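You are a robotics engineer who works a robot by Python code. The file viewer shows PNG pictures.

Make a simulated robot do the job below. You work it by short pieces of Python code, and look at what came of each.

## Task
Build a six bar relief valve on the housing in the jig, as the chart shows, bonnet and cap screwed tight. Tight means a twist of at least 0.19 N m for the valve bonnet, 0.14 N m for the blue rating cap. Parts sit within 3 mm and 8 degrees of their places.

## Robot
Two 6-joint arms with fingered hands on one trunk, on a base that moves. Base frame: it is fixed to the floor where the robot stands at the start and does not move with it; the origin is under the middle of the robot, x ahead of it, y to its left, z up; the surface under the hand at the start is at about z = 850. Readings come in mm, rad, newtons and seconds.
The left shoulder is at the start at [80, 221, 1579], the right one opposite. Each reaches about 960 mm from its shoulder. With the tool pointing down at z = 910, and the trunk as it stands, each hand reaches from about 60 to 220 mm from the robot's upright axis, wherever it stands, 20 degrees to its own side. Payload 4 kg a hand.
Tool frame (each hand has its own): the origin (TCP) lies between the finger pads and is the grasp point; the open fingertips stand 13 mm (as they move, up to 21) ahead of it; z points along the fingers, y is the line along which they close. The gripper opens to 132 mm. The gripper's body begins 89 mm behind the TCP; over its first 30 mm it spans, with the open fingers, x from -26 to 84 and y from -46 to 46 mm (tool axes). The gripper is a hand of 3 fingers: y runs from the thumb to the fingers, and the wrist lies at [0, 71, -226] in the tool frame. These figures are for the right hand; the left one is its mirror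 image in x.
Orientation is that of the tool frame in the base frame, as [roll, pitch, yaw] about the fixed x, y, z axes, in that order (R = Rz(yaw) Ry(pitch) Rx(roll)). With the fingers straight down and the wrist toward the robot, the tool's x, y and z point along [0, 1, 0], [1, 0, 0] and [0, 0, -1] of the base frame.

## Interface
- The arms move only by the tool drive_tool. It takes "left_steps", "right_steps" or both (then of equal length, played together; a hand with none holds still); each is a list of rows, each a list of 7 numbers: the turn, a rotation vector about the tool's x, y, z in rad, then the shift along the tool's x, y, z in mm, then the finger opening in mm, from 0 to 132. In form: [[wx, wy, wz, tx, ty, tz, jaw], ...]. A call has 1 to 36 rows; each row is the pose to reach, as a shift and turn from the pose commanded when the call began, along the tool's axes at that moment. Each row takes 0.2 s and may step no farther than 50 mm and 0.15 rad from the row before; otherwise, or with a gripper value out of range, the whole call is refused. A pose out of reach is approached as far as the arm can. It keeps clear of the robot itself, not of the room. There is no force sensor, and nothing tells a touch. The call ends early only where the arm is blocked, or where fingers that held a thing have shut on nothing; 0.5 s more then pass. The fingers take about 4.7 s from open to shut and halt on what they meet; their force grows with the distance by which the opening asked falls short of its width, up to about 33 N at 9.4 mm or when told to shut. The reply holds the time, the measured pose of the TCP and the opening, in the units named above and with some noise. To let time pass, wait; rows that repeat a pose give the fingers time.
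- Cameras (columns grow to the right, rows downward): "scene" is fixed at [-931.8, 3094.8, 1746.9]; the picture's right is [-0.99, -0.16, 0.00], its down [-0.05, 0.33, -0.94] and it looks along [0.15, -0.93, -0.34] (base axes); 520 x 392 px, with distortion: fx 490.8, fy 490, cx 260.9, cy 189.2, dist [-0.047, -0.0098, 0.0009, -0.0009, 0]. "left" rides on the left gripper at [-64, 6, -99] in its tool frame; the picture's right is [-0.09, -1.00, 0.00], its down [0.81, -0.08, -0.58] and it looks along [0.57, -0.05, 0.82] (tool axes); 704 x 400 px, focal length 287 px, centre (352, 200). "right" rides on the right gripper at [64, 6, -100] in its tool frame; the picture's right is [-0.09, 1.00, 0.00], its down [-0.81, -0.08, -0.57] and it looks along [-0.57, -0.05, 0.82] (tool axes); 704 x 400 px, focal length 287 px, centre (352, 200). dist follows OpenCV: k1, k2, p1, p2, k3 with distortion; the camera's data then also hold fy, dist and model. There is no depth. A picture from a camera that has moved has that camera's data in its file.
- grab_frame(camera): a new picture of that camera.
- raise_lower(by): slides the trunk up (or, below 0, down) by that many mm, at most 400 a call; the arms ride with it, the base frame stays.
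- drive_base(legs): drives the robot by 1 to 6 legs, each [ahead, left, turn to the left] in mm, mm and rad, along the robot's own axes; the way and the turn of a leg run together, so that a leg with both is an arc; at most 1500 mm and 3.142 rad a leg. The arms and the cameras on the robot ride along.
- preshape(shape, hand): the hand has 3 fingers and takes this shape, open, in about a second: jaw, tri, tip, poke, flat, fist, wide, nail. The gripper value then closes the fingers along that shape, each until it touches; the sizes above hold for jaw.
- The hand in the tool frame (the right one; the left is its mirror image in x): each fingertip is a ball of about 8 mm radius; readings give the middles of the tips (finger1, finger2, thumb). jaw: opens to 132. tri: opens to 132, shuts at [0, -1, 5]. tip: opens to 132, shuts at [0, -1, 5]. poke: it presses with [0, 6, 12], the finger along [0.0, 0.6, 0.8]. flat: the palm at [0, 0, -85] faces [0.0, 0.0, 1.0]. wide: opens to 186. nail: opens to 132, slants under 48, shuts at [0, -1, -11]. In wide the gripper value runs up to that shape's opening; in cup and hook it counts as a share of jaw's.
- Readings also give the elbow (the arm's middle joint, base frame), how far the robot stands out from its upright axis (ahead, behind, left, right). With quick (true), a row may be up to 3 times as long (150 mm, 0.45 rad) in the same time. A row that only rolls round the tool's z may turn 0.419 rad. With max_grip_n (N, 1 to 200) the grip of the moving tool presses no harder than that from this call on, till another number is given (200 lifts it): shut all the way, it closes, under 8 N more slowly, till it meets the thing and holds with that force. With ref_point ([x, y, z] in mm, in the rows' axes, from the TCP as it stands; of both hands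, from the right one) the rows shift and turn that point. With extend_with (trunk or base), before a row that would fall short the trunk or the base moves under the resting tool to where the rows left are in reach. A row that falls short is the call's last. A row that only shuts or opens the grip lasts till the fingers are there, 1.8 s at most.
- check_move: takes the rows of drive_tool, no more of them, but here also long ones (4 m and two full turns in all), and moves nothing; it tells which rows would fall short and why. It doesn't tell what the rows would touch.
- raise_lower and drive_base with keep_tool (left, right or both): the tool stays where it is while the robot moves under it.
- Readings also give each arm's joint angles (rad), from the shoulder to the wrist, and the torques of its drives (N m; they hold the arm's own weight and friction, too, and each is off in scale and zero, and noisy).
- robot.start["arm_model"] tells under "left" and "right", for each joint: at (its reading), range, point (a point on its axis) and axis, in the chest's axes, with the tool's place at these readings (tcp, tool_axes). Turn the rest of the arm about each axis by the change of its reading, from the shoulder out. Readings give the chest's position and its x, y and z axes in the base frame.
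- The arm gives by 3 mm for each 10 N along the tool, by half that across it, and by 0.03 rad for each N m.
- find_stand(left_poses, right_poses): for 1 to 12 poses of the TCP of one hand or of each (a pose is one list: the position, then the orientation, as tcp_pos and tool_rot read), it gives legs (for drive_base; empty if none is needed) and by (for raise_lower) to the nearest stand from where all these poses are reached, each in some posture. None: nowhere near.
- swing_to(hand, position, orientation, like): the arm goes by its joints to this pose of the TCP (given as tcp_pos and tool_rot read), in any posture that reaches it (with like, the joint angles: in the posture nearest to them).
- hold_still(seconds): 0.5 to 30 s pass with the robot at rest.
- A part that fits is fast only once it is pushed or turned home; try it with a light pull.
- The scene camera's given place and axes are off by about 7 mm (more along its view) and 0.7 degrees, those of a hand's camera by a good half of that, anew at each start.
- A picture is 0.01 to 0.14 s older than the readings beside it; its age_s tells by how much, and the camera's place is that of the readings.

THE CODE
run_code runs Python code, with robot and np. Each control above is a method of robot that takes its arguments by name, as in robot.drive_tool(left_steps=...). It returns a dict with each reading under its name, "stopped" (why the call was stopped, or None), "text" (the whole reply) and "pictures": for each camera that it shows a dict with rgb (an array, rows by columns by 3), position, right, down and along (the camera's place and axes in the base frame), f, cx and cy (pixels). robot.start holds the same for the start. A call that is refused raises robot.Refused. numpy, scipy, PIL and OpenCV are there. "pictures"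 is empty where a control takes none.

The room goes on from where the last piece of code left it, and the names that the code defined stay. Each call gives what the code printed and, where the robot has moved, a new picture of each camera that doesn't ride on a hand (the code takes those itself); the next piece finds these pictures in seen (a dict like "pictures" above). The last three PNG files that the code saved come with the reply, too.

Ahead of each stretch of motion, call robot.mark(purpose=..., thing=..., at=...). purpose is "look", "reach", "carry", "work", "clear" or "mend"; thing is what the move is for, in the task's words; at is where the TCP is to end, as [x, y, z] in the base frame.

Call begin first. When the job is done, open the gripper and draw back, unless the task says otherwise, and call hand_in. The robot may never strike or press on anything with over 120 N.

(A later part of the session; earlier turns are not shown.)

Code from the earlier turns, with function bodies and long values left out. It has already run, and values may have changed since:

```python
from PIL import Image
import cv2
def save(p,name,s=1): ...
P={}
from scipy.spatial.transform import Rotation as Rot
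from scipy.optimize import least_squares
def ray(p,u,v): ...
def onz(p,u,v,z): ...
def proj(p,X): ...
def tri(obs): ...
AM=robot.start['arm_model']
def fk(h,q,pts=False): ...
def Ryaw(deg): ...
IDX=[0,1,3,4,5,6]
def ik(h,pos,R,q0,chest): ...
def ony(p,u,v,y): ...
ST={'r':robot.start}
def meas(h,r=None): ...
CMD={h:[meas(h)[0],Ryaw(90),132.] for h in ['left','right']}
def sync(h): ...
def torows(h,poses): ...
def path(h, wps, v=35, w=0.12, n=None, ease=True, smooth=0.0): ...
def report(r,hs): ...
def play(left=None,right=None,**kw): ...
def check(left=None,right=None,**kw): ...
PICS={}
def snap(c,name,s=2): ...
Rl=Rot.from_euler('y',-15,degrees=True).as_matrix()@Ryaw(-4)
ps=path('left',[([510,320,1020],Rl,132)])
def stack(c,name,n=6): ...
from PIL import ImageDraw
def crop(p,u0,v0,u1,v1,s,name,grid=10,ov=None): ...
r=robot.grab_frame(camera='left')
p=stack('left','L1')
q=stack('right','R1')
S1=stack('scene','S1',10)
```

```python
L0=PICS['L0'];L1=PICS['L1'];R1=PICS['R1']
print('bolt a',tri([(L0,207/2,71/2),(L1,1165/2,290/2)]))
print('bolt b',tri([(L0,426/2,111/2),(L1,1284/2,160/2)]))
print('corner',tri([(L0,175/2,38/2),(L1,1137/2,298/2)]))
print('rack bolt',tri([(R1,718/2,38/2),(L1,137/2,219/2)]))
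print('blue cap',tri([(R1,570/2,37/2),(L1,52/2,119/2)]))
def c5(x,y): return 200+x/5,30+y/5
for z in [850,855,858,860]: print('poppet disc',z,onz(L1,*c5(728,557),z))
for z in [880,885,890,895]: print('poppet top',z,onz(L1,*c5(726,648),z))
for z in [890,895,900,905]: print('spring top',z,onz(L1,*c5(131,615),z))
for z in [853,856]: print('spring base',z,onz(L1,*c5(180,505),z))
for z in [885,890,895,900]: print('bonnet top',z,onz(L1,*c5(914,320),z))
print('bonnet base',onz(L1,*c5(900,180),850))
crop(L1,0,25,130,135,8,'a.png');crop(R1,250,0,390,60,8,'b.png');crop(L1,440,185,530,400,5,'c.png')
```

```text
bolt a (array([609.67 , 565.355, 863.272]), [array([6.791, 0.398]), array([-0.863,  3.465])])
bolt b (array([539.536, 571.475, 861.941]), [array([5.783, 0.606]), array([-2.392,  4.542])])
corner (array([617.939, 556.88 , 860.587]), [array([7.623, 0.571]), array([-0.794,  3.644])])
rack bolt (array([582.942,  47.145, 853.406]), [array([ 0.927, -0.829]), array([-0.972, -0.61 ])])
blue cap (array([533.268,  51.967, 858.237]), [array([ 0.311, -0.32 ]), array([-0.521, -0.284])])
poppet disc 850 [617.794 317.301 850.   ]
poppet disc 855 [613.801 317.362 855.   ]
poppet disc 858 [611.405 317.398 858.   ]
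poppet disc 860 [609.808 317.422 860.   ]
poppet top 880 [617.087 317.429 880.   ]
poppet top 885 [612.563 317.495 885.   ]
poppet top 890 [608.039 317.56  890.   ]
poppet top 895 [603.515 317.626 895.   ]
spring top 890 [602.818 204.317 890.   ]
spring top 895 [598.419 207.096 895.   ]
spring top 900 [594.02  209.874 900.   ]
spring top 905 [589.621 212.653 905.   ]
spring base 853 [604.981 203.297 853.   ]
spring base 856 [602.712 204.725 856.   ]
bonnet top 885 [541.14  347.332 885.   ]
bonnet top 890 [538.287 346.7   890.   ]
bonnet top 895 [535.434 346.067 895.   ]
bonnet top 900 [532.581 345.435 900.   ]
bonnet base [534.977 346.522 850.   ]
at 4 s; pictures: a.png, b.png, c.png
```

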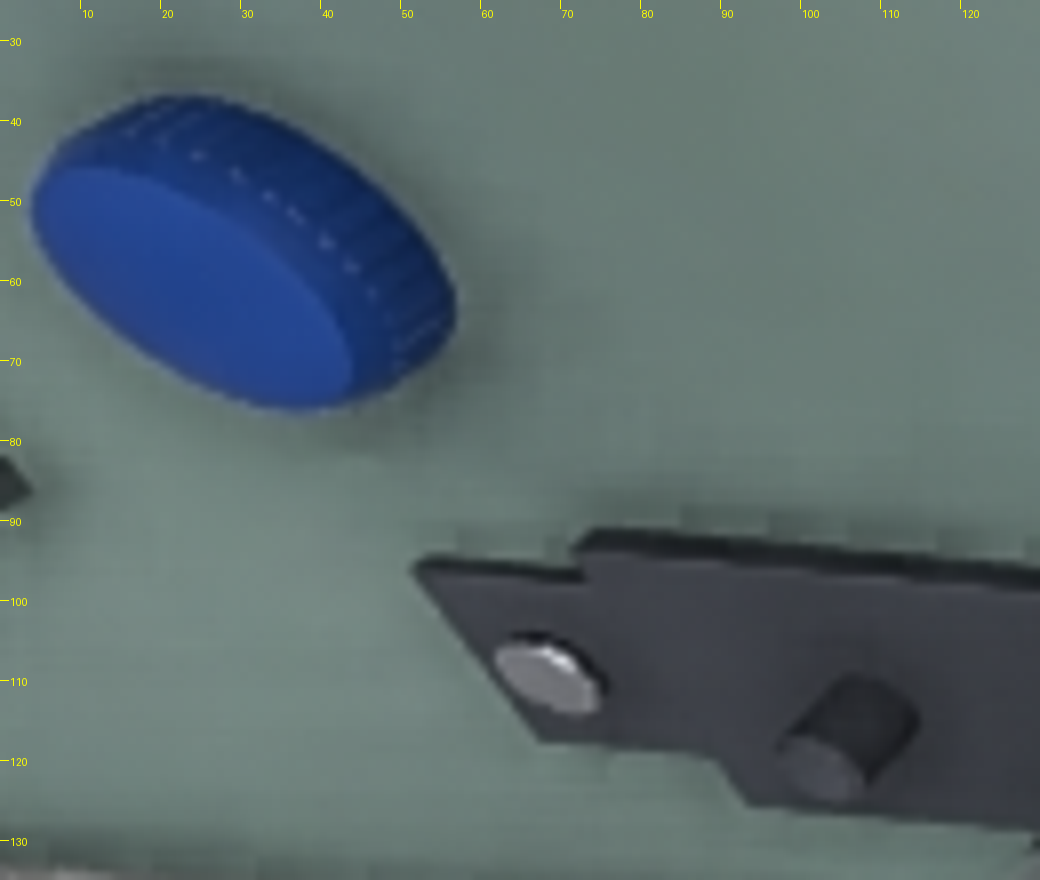

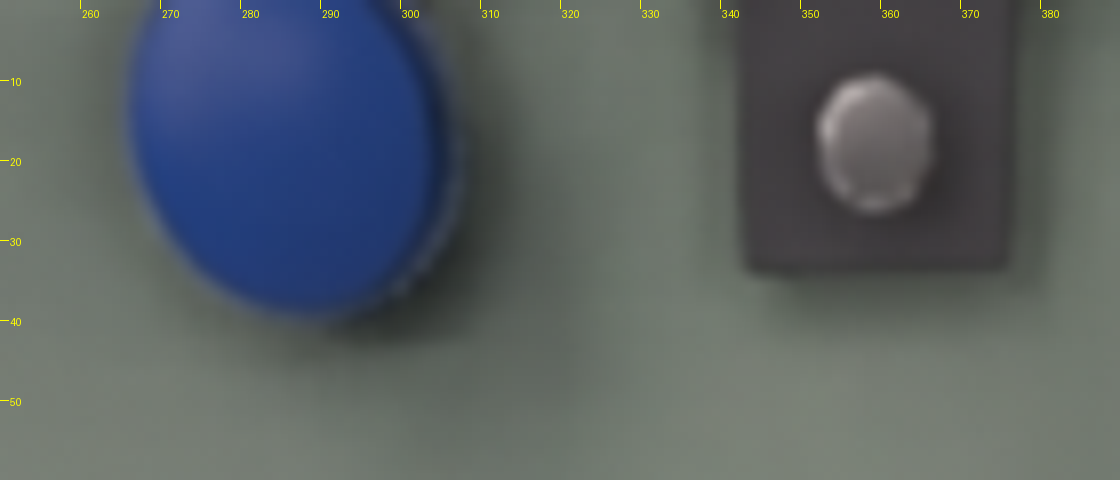

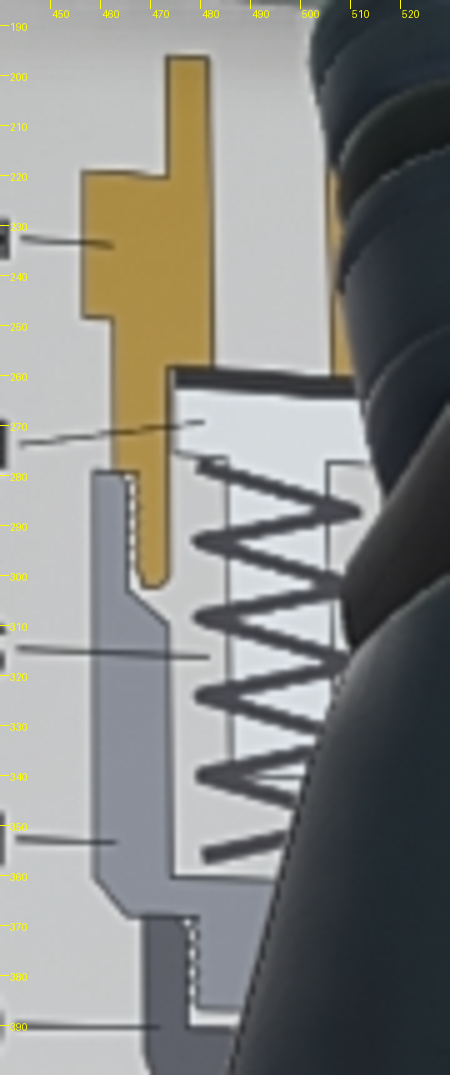

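```python
a=onz(L1,387/2,318/2,850);b=onz(L1,1005/2,373/2,850);print(a,b,np.degrees(np.arctan2(*(b-a)[:2])))
ex=(a-b)/np.linalg.norm(a-b);fw=np.cross([0,0,1],ex)
def chartxy(u,v,lean):
    ey=np.cos(lean)*np.array([0,0,1])+np.sin(lean)*fw;n=np.cross(ex,ey)
    o,d=ray(L1,u,v);X=o+d*((b-o)@n)/(d@n);return np.array([(X-b)@ex,(X-b)@ey])
for ln in [25,30,35,40]:
    print(ln,[chartxy(u/2,v/2,np.radians(ln)).round(1) for u,v in [(751,386),(746,497),(740,618),(734,748)]])
ln=np.radians(32);ey=np.cos(ln)*np.array([0,0,1])+np.sin(ln)*fw
xs=np.arange(-30,70,.2);ys=np.arange(260,0,-.2)
G=b+xs[None,:,None]*ex+ys[:,None,None]*ey
uv=proj(L1,G.reshape(-1,3)).reshape(len(ys),len(xs),2).astype(np.float32)-.5
Image.fromarray(cv2.remap(L1['rgb'],uv[...,0],uv[...,1],cv2.INTER_CUBIC)).save('c.png')
print(ST['r']['text'])
```

```text
[648.216 141.294 850.   ] [684.504 518.24  850.   ] 5.498737773786097
25 [array([163.9,  22.7]), array([164.6,  89.1]), array([165.6, 154.4]), array([166.3, 217.4])]
30 [array([163.6,  22.2]), array([163.2,  88.7]), array([163.2, 156.3]), array([162.9, 223.9])]
35 [array([163.2,  21.9]), array([161.9,  88.9]), array([160.7, 159.6]), array([159.3, 232.7])]
40 [array([162.9,  21.8]), array([160.5,  89.9]), array([158.2, 164.2]), array([155.4, 244.1])]
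time_s: 4.3
left_tcp_pos: [506.2, 319.8, 1020.9]
left_tool_rot: [-3.122, -0.258, -0.07]
left_gripper_width: 132.0
left_shape: jaw
left_fingertips: [[-12.3, 73.7, 4.6], [11.7, 73.9, 4.9], [-0.9, -73.9, 2.9]]
left_joint angles: [0.077, -0.049, 0.0, 1.834, -0.681, -1.442, -1.649]
left_joint torques: [0.12, 9.63, 0.4, 6.69, -0.41, 0.2, 0.1]
left_elbow: [101.0, 221.1, 1202.6]
right_tcp_pos: [572.9, -4.1, 984.8]
right_tool_rot: [-3.139, 0.001, 1.57]
right_gripper_width: 131.8
right_shape: jaw
right_fingertips: [[12.0, 75.0, 5.1], [-12.4, 73.9, 5.2], [0.0, -75.8, 5.0]]
right_joint angles: [-0.368, 0.714, 0.0, 0.653, 0.258, -2.018, 0.401]
right_joint torques: [1.35, 19.96, 1.37, 7.0, 0.19, -0.29, 0.13]
right_elbow: [337.1, -122.6, 1318.2]
left joints allow a turn about the tool's z of: [1.047, -0.873]
trunk travel left (down, up): [-831.0, 9.0]
robot x, y, heading: [-0.2, -1.1, 0.0]
stands out: [708.0, 290.0, 408.0, 312.0]
chest position: [4.1, 1.7, 1578.2]
chest axes: [[1.0, 0.0, -0.0025], [0.0, 1.0, -0.0007], [0.0025, 0.0007, 1.0]]
at 4 s; pictures: c.png
```

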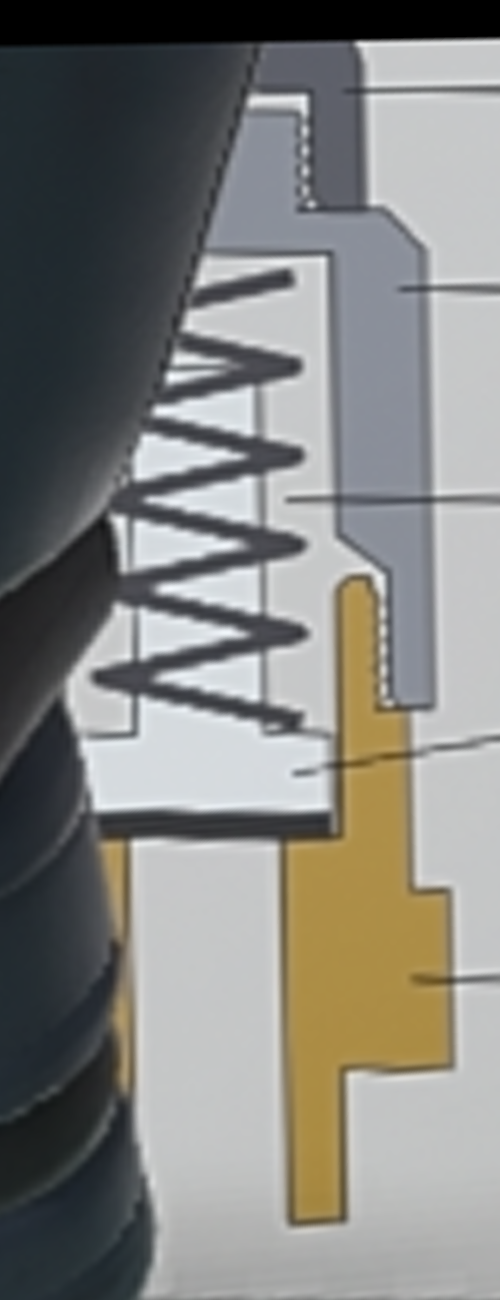

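```python
def ik(h,pos,R,q0,chest):
    rg=np.array(AM[h]['range'])[IDX];rg[2,0]=0.24
    def f(x):
        q=np.zeros(7);q[IDX]=x
        T,RR=fk(h,q)
        return np.r_[T+chest-pos,200*Rot.from_matrix(RR@R.T).as_rotvec()]
    x0=np.clip(np.array(q0)[IDX],rg[:,0]+1e-3,rg[:,1]-1e-4)
    s=least_squares(f,x0,bounds=(rg[:,0],rg[:,1]),max_nfev=40)
    q=np.zeros(7);q[IDX]=s.x
    return q,np.linalg.norm(s.fun)
def ikpath(h,ps,every=3,dz=0):
    q=np.array(ST['r'][h+'_joint angles']);ch=meas(h)[0]-fk(h,q)[0]+[0,0,dz]
    for i,(p,R,j) in enumerate(ps):
        q,e=ik(h,p,R,q,ch)
        if i%every==0 or i==len(ps)-1 or e>1: print(i,p.round(0),q[IDX].round(2),round(e,1))
sync('left');sync('right')
H=np.array([516,-48,906.])
yawR=245
dv=-Ryaw(yawR)[:,0]
RRo=Ryaw(yawR)@Rot.from_euler('y',-30,degrees=True).as_matrix()
pRo=np.r_[(H-125*dv)[:2],935]
print(pRo,RRo,pRo+RRo@[64,6,-100])
psR=path('right',[([530,-100,985],Ryaw(170),132),(pRo,RRo,132)],w=0.14,smooth=4)
ikpath('right',psR)
psL=path('left',[([611,317,928],Ryaw(-15),30)],n=len(psR))
ikpath('left',psL)
r=check(left=psL,right=psR)
```

```text
[ 463.173 -161.288  935.   ] [[-0.366 -0.906  0.211]
 [-0.785  0.423  0.453]
 [-0.5    0.    -0.866]] [ 413.18  -254.301  989.603]
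0 [571.  -9. 985.] [-0.37  0.75  0.58  0.21 -2.01  0.32] 4.4
1 [566. -18. 985.] [-0.37  0.78  0.51  0.12 -2.01  0.18] 10.1
2 [562. -28. 985.] [-0.38  0.79  0.47  0.02 -2.01  0.03] 15.1
3 [558. -38. 985.] [-0.38  0.79  0.46 -0.08 -2.01 -0.11] 20.0
4 [554. -47. 985.] [-0.39  0.77  0.48 -0.17 -2.01 -0.26] 24.8
5 [549. -57. 985.] [-0.39  0.72  0.58 -0.27 -2.01 -0.42] 29.2
6 [545. -66. 985.] [-0.38  0.53  0.92 -0.38 -2.01 -0.62] 29.2
7 [540. -75. 984.] [-0.39  0.43  1.09 -0.46 -2.01 -0.79] 21.5
8 [535. -84. 982.] [-0.39  0.38  1.18 -0.54 -2.01 -0.93] 10.2
9 [530. -92. 981.] [-0.4   0.35  1.25 -0.6  -1.99 -1.06] 0.0
12 [ 513. -115.  971.] [-0.38  0.12  1.54 -0.65 -1.69 -1.36] 0.0
15 [ 493. -134.  958.] [-0.29 -0.1   1.73 -0.56 -1.25 -1.64] 0.0
18 [ 473. -152.  943.] [-0.09 -0.25  1.77 -0.22 -0.78 -2.15] 0.0
20 [ 463. -161.  935.] [ 0.05 -0.28  1.75  0.19 -0.64 -2.66] 0.0
0 [ 509.  320. 1019.] [ 0.08 -0.04  1.82 -0.68 -1.45 -1.66] 0.0
3 [ 525.  319. 1005.] [ 0.08  0.02  1.72 -0.67 -1.43 -1.68] 0.0
6 [540. 319. 991.] [ 0.07  0.08  1.62 -0.67 -1.41 -1.7 ] 0.0
9 [556. 318. 977.] [ 0.07  0.14  1.51 -0.68 -1.38 -1.71] 0.0
12 [572. 318. 963.] [ 0.07  0.2   1.38 -0.68 -1.35 -1.72] 0.0
15 [587. 318. 949.] [ 0.06  0.27  1.25 -0.68 -1.31 -1.72] 0.0
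18 [603. 317. 935.] [ 0.06  0.35  1.1  -0.69 -1.27 -1.72] 0.0
20 [611. 317. 928.] [ 0.06  0.4   1.01 -0.7  -1.24 -1.71] 0.0
right hand would fall short: row 1, 2, 3, 4, 5, 6, 7, 8, 9, 10, 11, 12, 13, 14, 15, 16, 17, 18, 19, 20, 21 (row 1: joint 5 at its end (1 is at the shoulder); short by 5.0 mm and 0.052 rad; another posture of the arm reaches the last pose; with extend_with the robot looks for a place from which the rows are in reach)
left fingertips at the last pose, as now bent (base frame): [[582.0, 248.0, 925.0], [605.0, 242.0, 925.0], [633.0, 389.0, 926.0]]
right fingertips at the last pose, as now bent (base frame): [[391.0, -138.0, 927.0], [400.0, -119.0, 939.0], [531.0, -192.0, 934.0]]
at 4 s; pictures: scene
```

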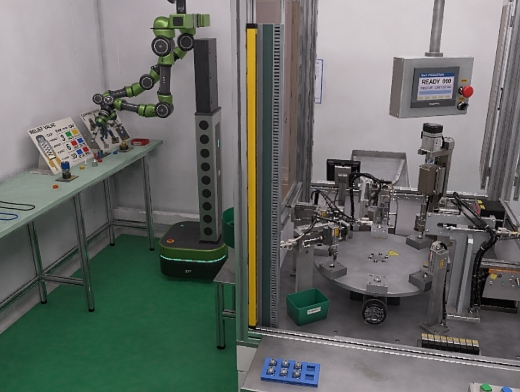

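```python
def jpath(h,pos,R,jaw,qguess,n):
    q0=np.array(ST['r'][h+'_joint angles']);T0,R0=fk(h,q0);ch=CMD[h][0]-T0
    q1,e=ik(h,np.array(pos,float),R,qguess,ch);print('goal q',q1,e)
    ws=np.ones(n);ws[0]=ws[-1]=.5;ss=np.cumsum(ws)/ws.sum();out=[]
    dR=Rot.from_matrix(CMD[h][1]@R0.T).as_rotvec()
    for s in ss:
        T,RR=fk(h,q0+(q1-q0)*s)
        out.append((T+ch,(Rot.from_rotvec(dR*(1-s))*Rot.from_matrix(RR)).as_matrix(),CMD[h][2]+(jaw-CMD[h][2])*s))
    out[-1]=(np.array(pos,float),R,jaw)
    return out
def steps(h,ps):
    a=np.array([[0]*7]+torows(h,ps));pp=[tuple(CMD[h])]+ps
    print('max step',np.linalg.norm(np.diff(a[:,3:6],axis=0),axis=1).max(),max(Rot.from_matrix(x[1].T@y[1]).magnitude() for x,y in zip(pp,pp[1:])),len(ps))
psR=jpath('right',pRo,RRo,132,[0.05,-0.28,0,1.75,0.19,-0.64,-2.66],23);steps('right',psR)
for p,R,j in psR[::2]: print(p.round(),(p+R@[0,75,13]).round(),(p+R@[0,-75,13]).round())
print([onz(R1,u/2,v/2,z).round() for u,v,z in [(480,527,850),(657,527,850),(662,650,878),(495,650,878),(465,565,878),(660,567,878)]])
psL=path('left',[([611,317,928],Ryaw(-15),30)],n=len(psR))
r=check(left=psL,right=psR)
```

```text
goal q [ 0.049 -0.278  0.     1.746  0.186 -0.639 -2.66 ] 7.306896503539059e-13
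max step 19.650848966754545 0.1476523889769478 23
[577.  -2. 978.] [652.   1. 967.] [502.  -4. 962.]
[589.   5. 956.] [664.  21. 957.] [519.  -5. 929.]
[596.   7. 943.] [665.  35. 960.] [533. -10. 904.]
[595.   5. 938.] [654.  43. 970.] [544. -17. 887.]
[587.  -1. 937.] [630.  44. 981.] [552. -29. 875.]
[572. -12. 937.] [596.  39. 988.] [555. -43. 869.]
[553. -28. 936.] [555.  27. 989.] [556. -62. 868.]
[531. -48. 934.] [512.   8. 982.] [554. -83. 870.]
[509. -72. 931.] [472. -17. 968.] [ 550. -107.  877.]
[ 490. -101.  928.] [438. -49. 950.] [ 545. -134.  888.]
[ 473. -134.  930.] [412. -89. 933.] [ 539. -164.  906.]
[ 463. -161.  935.] [ 398. -124.  924.] [ 534. -187.  924.]
[array([ 422., -186.,  850.]), array([ 527., -195.,  850.]), array([ 521., -278.,  878.]), array([ 415., -268.,  878.]), array([ 423., -186.,  878.]), array([ 530., -197.,  878.])]
every row is in reach
left fingertips at the last pose, as now bent (base frame): [[582.0, 248.0, 925.0], [605.0, 242.0, 925.0], [633.0, 389.0, 926.0]]
right fingertips at the last pose, as now bent (base frame): [[391.0, -138.0, 927.0], [400.0, -119.0, 939.0], [531.0, -192.0, 934.0]]
at 4 s; pictures: scene
```

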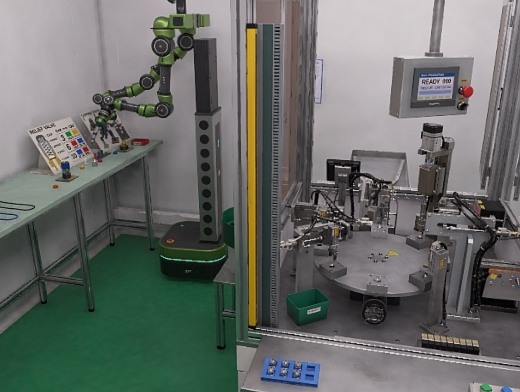

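```python
n=22
base=path('right',[(pRo,RRo,132)],n=n)
psR=[]
ws=np.ones(n);ws[0]=ws[-1]=.5;ss=np.cumsum(ws)/ws.sum()
for s,(p,R,j) in zip(ss,base):
    t=np.sin(np.pi*s**0.6)*13
    p=p.copy();p[2]=CMD['right'][0][2]+(pRo[2]-CMD['right'][0][2])*s**3
    psR.append((p,Rot.from_rotvec(np.radians(t)*np.array([0.36,-0.93,0])).as_matrix()@R,j))
steps('right',psR);ikpath('right',psR)
for p,R,j in psR[::2]: print(p.round(),(p+R@[0,75,13]).round(),(p+R@[0,-75,13]).round(),(p+R@[84,6,-100]).round())
psL=path('left',[([611,317,928],Ryaw(-15),30)],n=len(psR))
r=check(left=psL,right=psR)
```

```text
max step 11.179727380737928 0.15545531159645695 22
0 [570.  -8. 985.] [-0.38  0.63  0.79  0.21 -2.01  0.35] 8.5
1 [565. -15. 985.] [-0.39  0.5   1.03  0.12 -2.01  0.23] 12.0
2 [560. -23. 985.] [-0.4   0.41  1.18  0.02 -2.01  0.11] 9.9
3 [555. -30. 985.] [-0.41  0.35  1.28 -0.07 -2.01 -0.02] 5.0
6 [539. -53. 983.] [-0.44  0.19  1.49 -0.32 -1.91 -0.37] 0.0
9 [523. -75. 980.] [-0.44  0.04  1.64 -0.49 -1.7  -0.69] 0.0
12 [508. -98. 974.] [-0.4  -0.1   1.74 -0.58 -1.43 -1.  ] 0.0
15 [ 492. -120.  965.] [-0.29 -0.21  1.8  -0.56 -1.09 -1.36] 0.0
18 [ 476. -143.  951.] [-0.12 -0.28  1.8  -0.31 -0.76 -1.92] 0.0
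21 [ 463. -161.  935.] [ 0.05 -0.28  1.75  0.19 -0.64 -2.66] 0.0
[570.  -8. 985.] [646.  -3. 978.] [497. -12. 966.] [ 563.   74. 1086.]
[560. -23. 985.] [632.   0. 991.] [494. -44. 954.] [ 516.   54. 1081.]
[549. -38. 984.] [613.   2. 997.] [495. -75. 947.] [ 477.   29. 1071.]
[539. -53. 983.] [590.   1. 999.] [ 498. -104.  944.] [ 445.   -1. 1058.]
[528. -68. 981.] [564.  -2. 997.] [ 504. -129.  944.] [ 419.  -36. 1045.]
[518. -83. 979.] [536. -10. 991.] [ 512. -150.  944.] [ 400.  -74. 1033.]
[508. -98. 974.] [508. -22. 982.] [ 519. -167.  945.] [ 387. -114. 1022.]
[ 497. -113.  968.] [479. -39. 971.] [ 527. -178.  944.] [ 381. -155. 1013.]
[ 487. -128.  961.] [451. -60. 958.] [ 532. -185.  941.] [ 383. -194. 1003.]
[ 476. -143.  951.] [425. -86. 944.] [ 535. -188.  935.] [ 390. -231.  994.]
[ 466. -158.  938.] [ 403. -116.  928.] [ 535. -188.  926.] [ 402. -263.  983.]
right hand would fall short: row 1, 2, 3, 4, 5, 6, 7, 8, 9, 10, 11, 12, 13, 14, 15, 16, 17 (row 1: joint 5 at its end (1 is at the shoulder); short by 5.0 mm and 0.087 rad; another posture of the arm reaches the last pose; with extend_with the robot looks for a place from which the rows are in reach)
left fingertips at the last pose, as now bent (base frame): [[582.0, 248.0, 925.0], [605.0, 242.0, 925.0], [633.0, 389.0, 926.0]]
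right fingertips at the last pose, as now bent (base frame): [[391.0, -138.0, 927.0], [400.0, -119.0, 939.0], [531.0, -192.0, 934.0]]
at 4 s; pictures: scene
```

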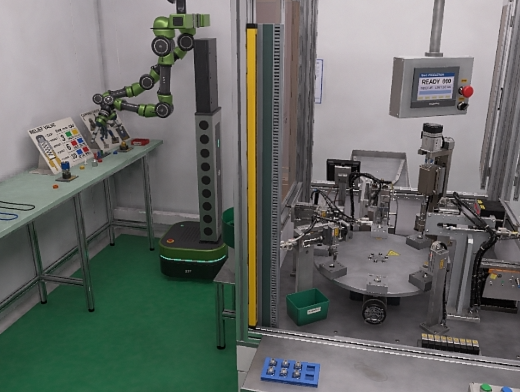

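```python
n=23
base=jpath('right',pRo,RRo,132,[0.05,-0.28,0,1.75,0.19,-0.64,-2.66],n)
ws=np.ones(n);ws[0]=ws[-1]=.5;ss=np.cumsum(ws)/ws.sum()
psR=[(p+[0,0,np.interp(s,[0,.08,.2,.35,.5,.7,.85,1],[0,0,25,62,75,68,42,0])],R,j) for s,(p,R,j) in zip(ss,base)]
steps('right',psR);ikpath('right',psR,2)
for p,R,j in psR[::2]: print(p.round(),(p+R@[0,75,13]).round(),(p+R@[0,-75,13]).round(),(p+R@[84,6,-100]).round())
psL=path('left',[([611,317,928],Ryaw(-15),30)],n=len(psR))
r=check(left=psL,right=psR)
```

```text
goal q [ 0.049 -0.278  0.     1.746  0.186 -0.639 -2.66 ] 7.306896503539059e-13
max step 21.9822663811571 0.1476523889769478 23
0 [577.  -2. 978.] [-0.36  0.7   0.66  0.26 -1.98  0.33] 0.0
2 [589.   5. 963.] [-0.32  0.6   0.81  0.25 -1.89  0.06] 0.0
4 [596.   7. 970.] [-0.28  0.49  0.99  0.25 -1.83 -0.2 ] 0.0
6 [595.   5. 987.] [-0.25  0.39  1.17  0.24 -1.77 -0.46] 0.0
8 [ 587.   -1. 1002.] [-0.21  0.3   1.32  0.23 -1.69 -0.73] 0.0
10 [ 572.  -12. 1010.] [-0.17  0.21  1.43  0.22 -1.58 -1.01] 0.0
12 [ 553.  -28. 1008.] [-0.13  0.12  1.52  0.21 -1.45 -1.29] 0.0
14 [ 531.  -48. 1003.] [-0.09  0.03  1.61  0.19 -1.32 -1.57] 0.0
16 [509. -72. 990.] [-0.06 -0.05  1.67  0.18 -1.16 -1.85] 0.0
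18 [ 490. -101.  972.] [-0.02 -0.14  1.72  0.18 -0.99 -2.14] 0.0
20 [ 473. -134.  949.] [ 0.02 -0.22  1.74  0.18 -0.79 -2.44] 0.0
22 [ 463. -161.  935.] [ 0.05 -0.28  1.75  0.19 -0.64 -2.66] 0.0
[577.  -2. 978.] [652.   1. 967.] [502.  -4. 962.] [ 577.   77. 1082.]
[589.   5. 963.] [664.  21. 964.] [519.  -5. 936.] [ 563.   60. 1078.]
[596.   7. 970.] [665.  35. 986.] [533. -10. 930.] [ 543.   38. 1085.]
[595.   5. 987.] [ 654.   43. 1018.] [544. -17. 935.] [ 520.   11. 1093.]
[ 587.   -1. 1002.] [ 630.   44. 1046.] [552. -29. 940.] [ 495.  -20. 1092.]
[ 572.  -12. 1010.] [ 596.   39. 1061.] [555. -43. 942.] [ 471.  -53. 1080.]
[ 553.  -28. 1008.] [ 555.   27. 1062.] [556. -62. 940.] [ 450.  -89. 1060.]
[ 531.  -48. 1003.] [ 512.    8. 1051.] [554. -83. 940.] [ 433. -127. 1039.]
[509. -72. 990.] [ 472.  -17. 1027.] [ 550. -107.  936.] [ 422. -165. 1018.]
[ 490. -101.  972.] [438. -49. 993.] [ 545. -134.  932.] [ 415. -204.  999.]
[ 473. -134.  949.] [412. -89. 952.] [ 539. -164.  925.] [ 410. -243.  983.]
[ 463. -161.  935.] [ 398. -124.  924.] [ 534. -187.  924.] [ 406. -270.  980.]
every row is in reach
left fingertips at the last pose, as now bent (base frame): [[582.0, 248.0, 925.0], [605.0, 242.0, 925.0], [633.0, 389.0, 926.0]]
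right fingertips at the last pose, as now bent (base frame): [[391.0, -138.0, 927.0], [400.0, -119.0, 939.0], [531.0, -192.0, 934.0]]
at 4 s; pictures: scene
```

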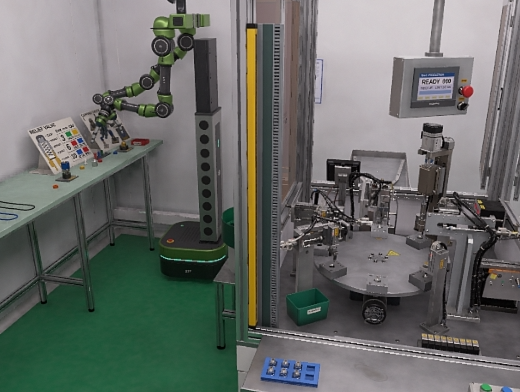

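```python
psR=[(p+[-np.interp(s,[0,.12,.3,.55,1],[0,11,12,0,0]),0,np.interp(s,[0,.12,.25,.4,1],[0,4,5,0,0])],R,j) for s,(p,R,j) in zip(ss,psR)]
r=check(left=psL,right=psR)
if 'every row is in reach' in r['text']:
    robot.mark(purpose='reach',thing='poppet',at=[611,317,928])
    r=play(left=psL,right=psR)
    print(r['left_fingertips'])
    L2=stack('left','L2');R2=stack('right','R2');save(L2,'l.png',2);save(R2,'r.png',2)
```

```text
every row is in reach
left fingertips at the last pose, as now bent (base frame): [[582.0, 248.0, 925.0], [605.0, 242.0, 925.0], [633.0, 389.0, 926.0]]
right fingertips at the last pose, as now bent (base frame): [[391.0, -138.0, 927.0], [400.0, -119.0, 939.0], [531.0, -192.0, 934.0]]
t 10.3 stopped None chest z 1578.8
  left [613.7 317.2 931. ] err [2.7 0.2 3. ] rot err [-0.002  0.002 -0.005] w 30.7 q [0.054, 0.403, 0.0, 1.012, -0.698, -1.246, -1.716]
  right [ 462.  -162.7  935.8] err [-1.173 -1.412  0.8  ] rot err [0.003 0.003 0.   ] w 131.8 q [0.054, -0.283, 0.0, 1.742, 0.202, -0.63, -2.676]
[[-12.4, 23.3, 5.0], [11.5, 23.0, 5.1], [1.3, -24.6, 4.2]]
at 10 s; pictures: scene, l.png, r.png
```

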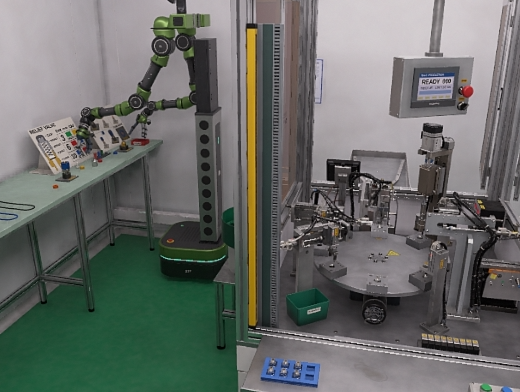

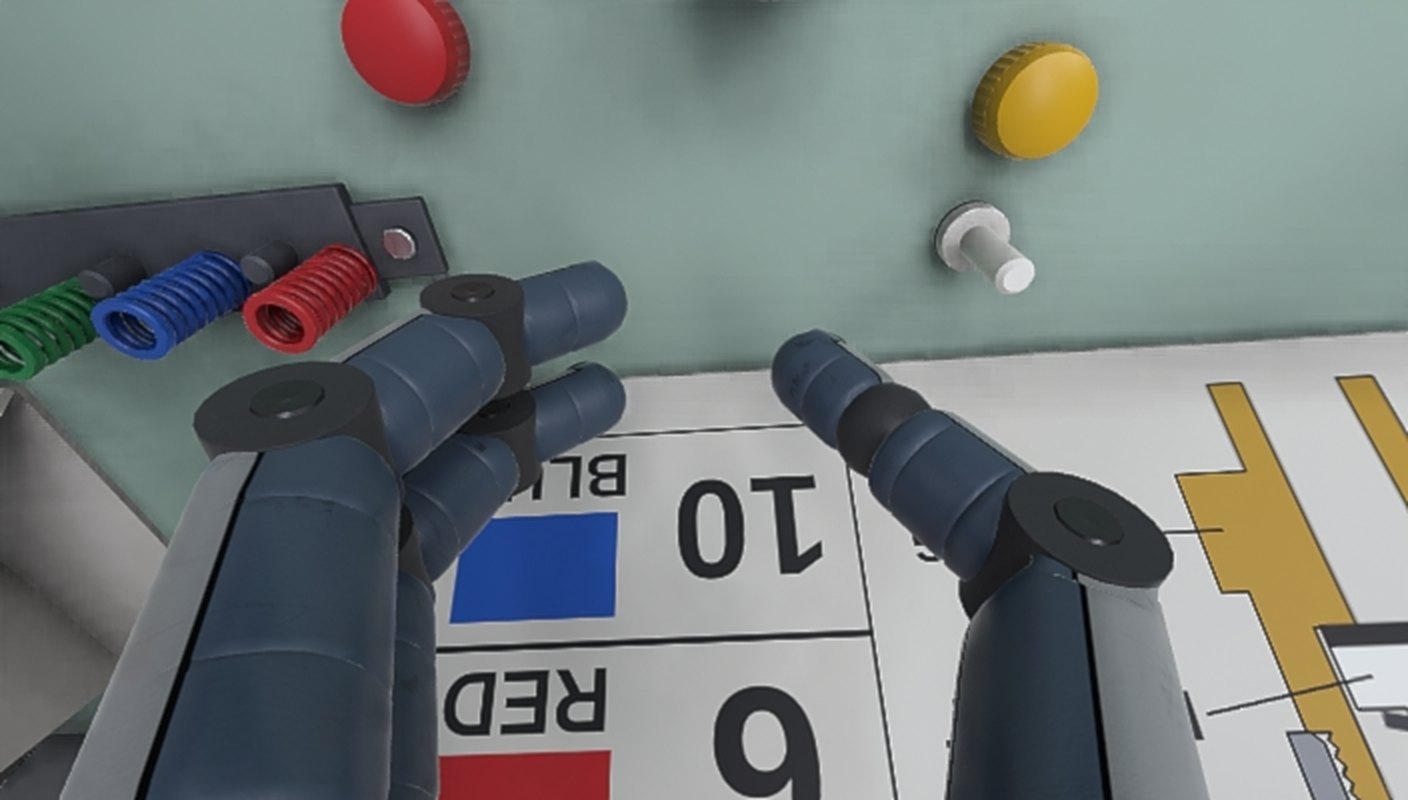

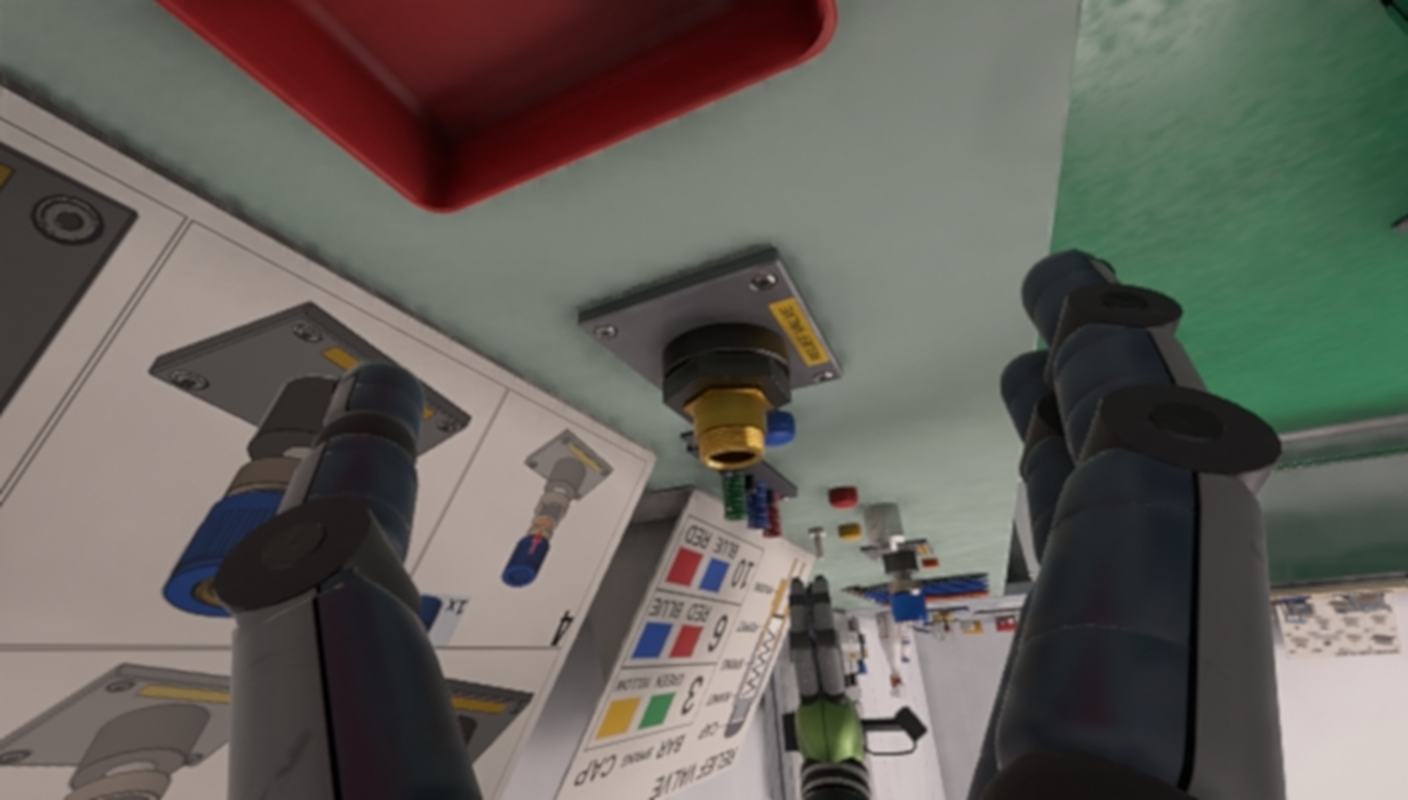

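```python
print(L2['position'],L2['right'],L2['down'],L2['along'])
for nm,a,b,z in [('red cap',(543,167),(398,42),862),('yellow',(880,255),(1044,100),862),('poppet top',(690,319),(1017,275),886),('poppet disc',(691,283),(974,238),858),('spring',(452,306),(279,320),891),('bolt',(509,252),(398,243),854)]:
    print(nm,onz(L1,a[0]/2,a[1]/2,z),onz(L2,b[0]/2,b[1]/2,z))
S2=stack('scene','S2',10)
crop(S2,20,100,150,200,10,'c.png')
crop(R2,330,190,480,320,8,'b.png')
```

```text
[ 551.5  328.9 1030.7] [ 0.171  0.985 -0.002] [ 0.806 -0.139  0.575] [ 0.567 -0.1   -0.818]
red cap [547.019 252.716 862.   ] [547.477 251.548 862.   ]
yellow [588.437 410.504 862.   ] [588.571 412.742 862.   ]
poppet top [611.531 317.309 886.   ] [625.671 400.594 886.   ]
poppet disc [611.54  317.294 858.   ] [625.279 399.819 858.   ]
spring [601.944 204.683 891.   ] [602.495 202.545 891.   ]
bolt [597.488 224.415 854.   ] [597.662 222.286 854.   ]
at 10 s; pictures: c.png, b.png
```

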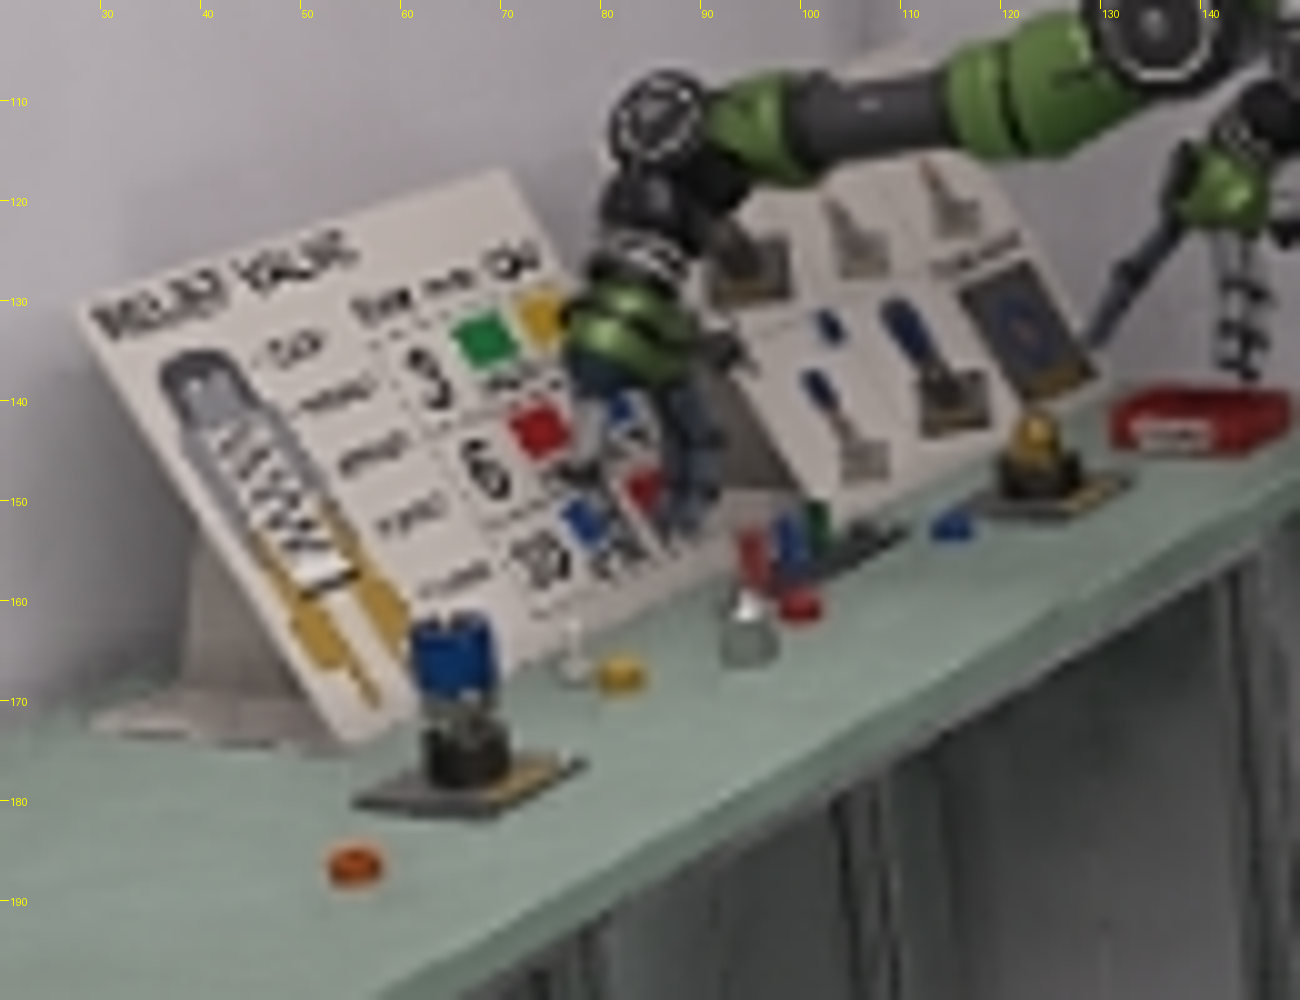

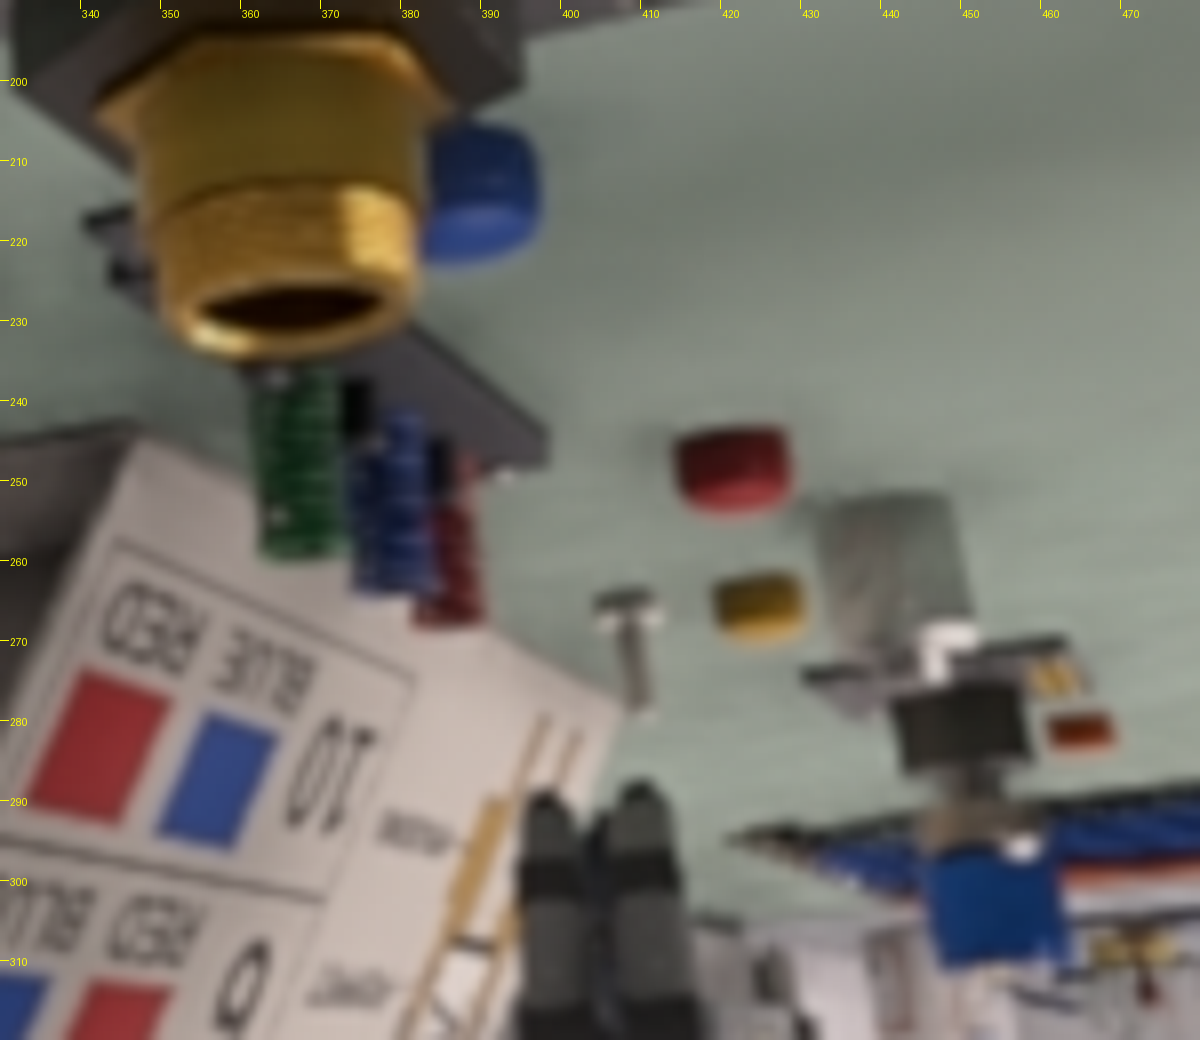

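```python
crop(L2,250,90,530,240,5,'a.png');crop(L2,30,80,240,200,6,'b.png');crop(R2,280,115,430,245,8,'c.png')
```

```text
at 10 s; pictures: a.png, b.png, c.png
```

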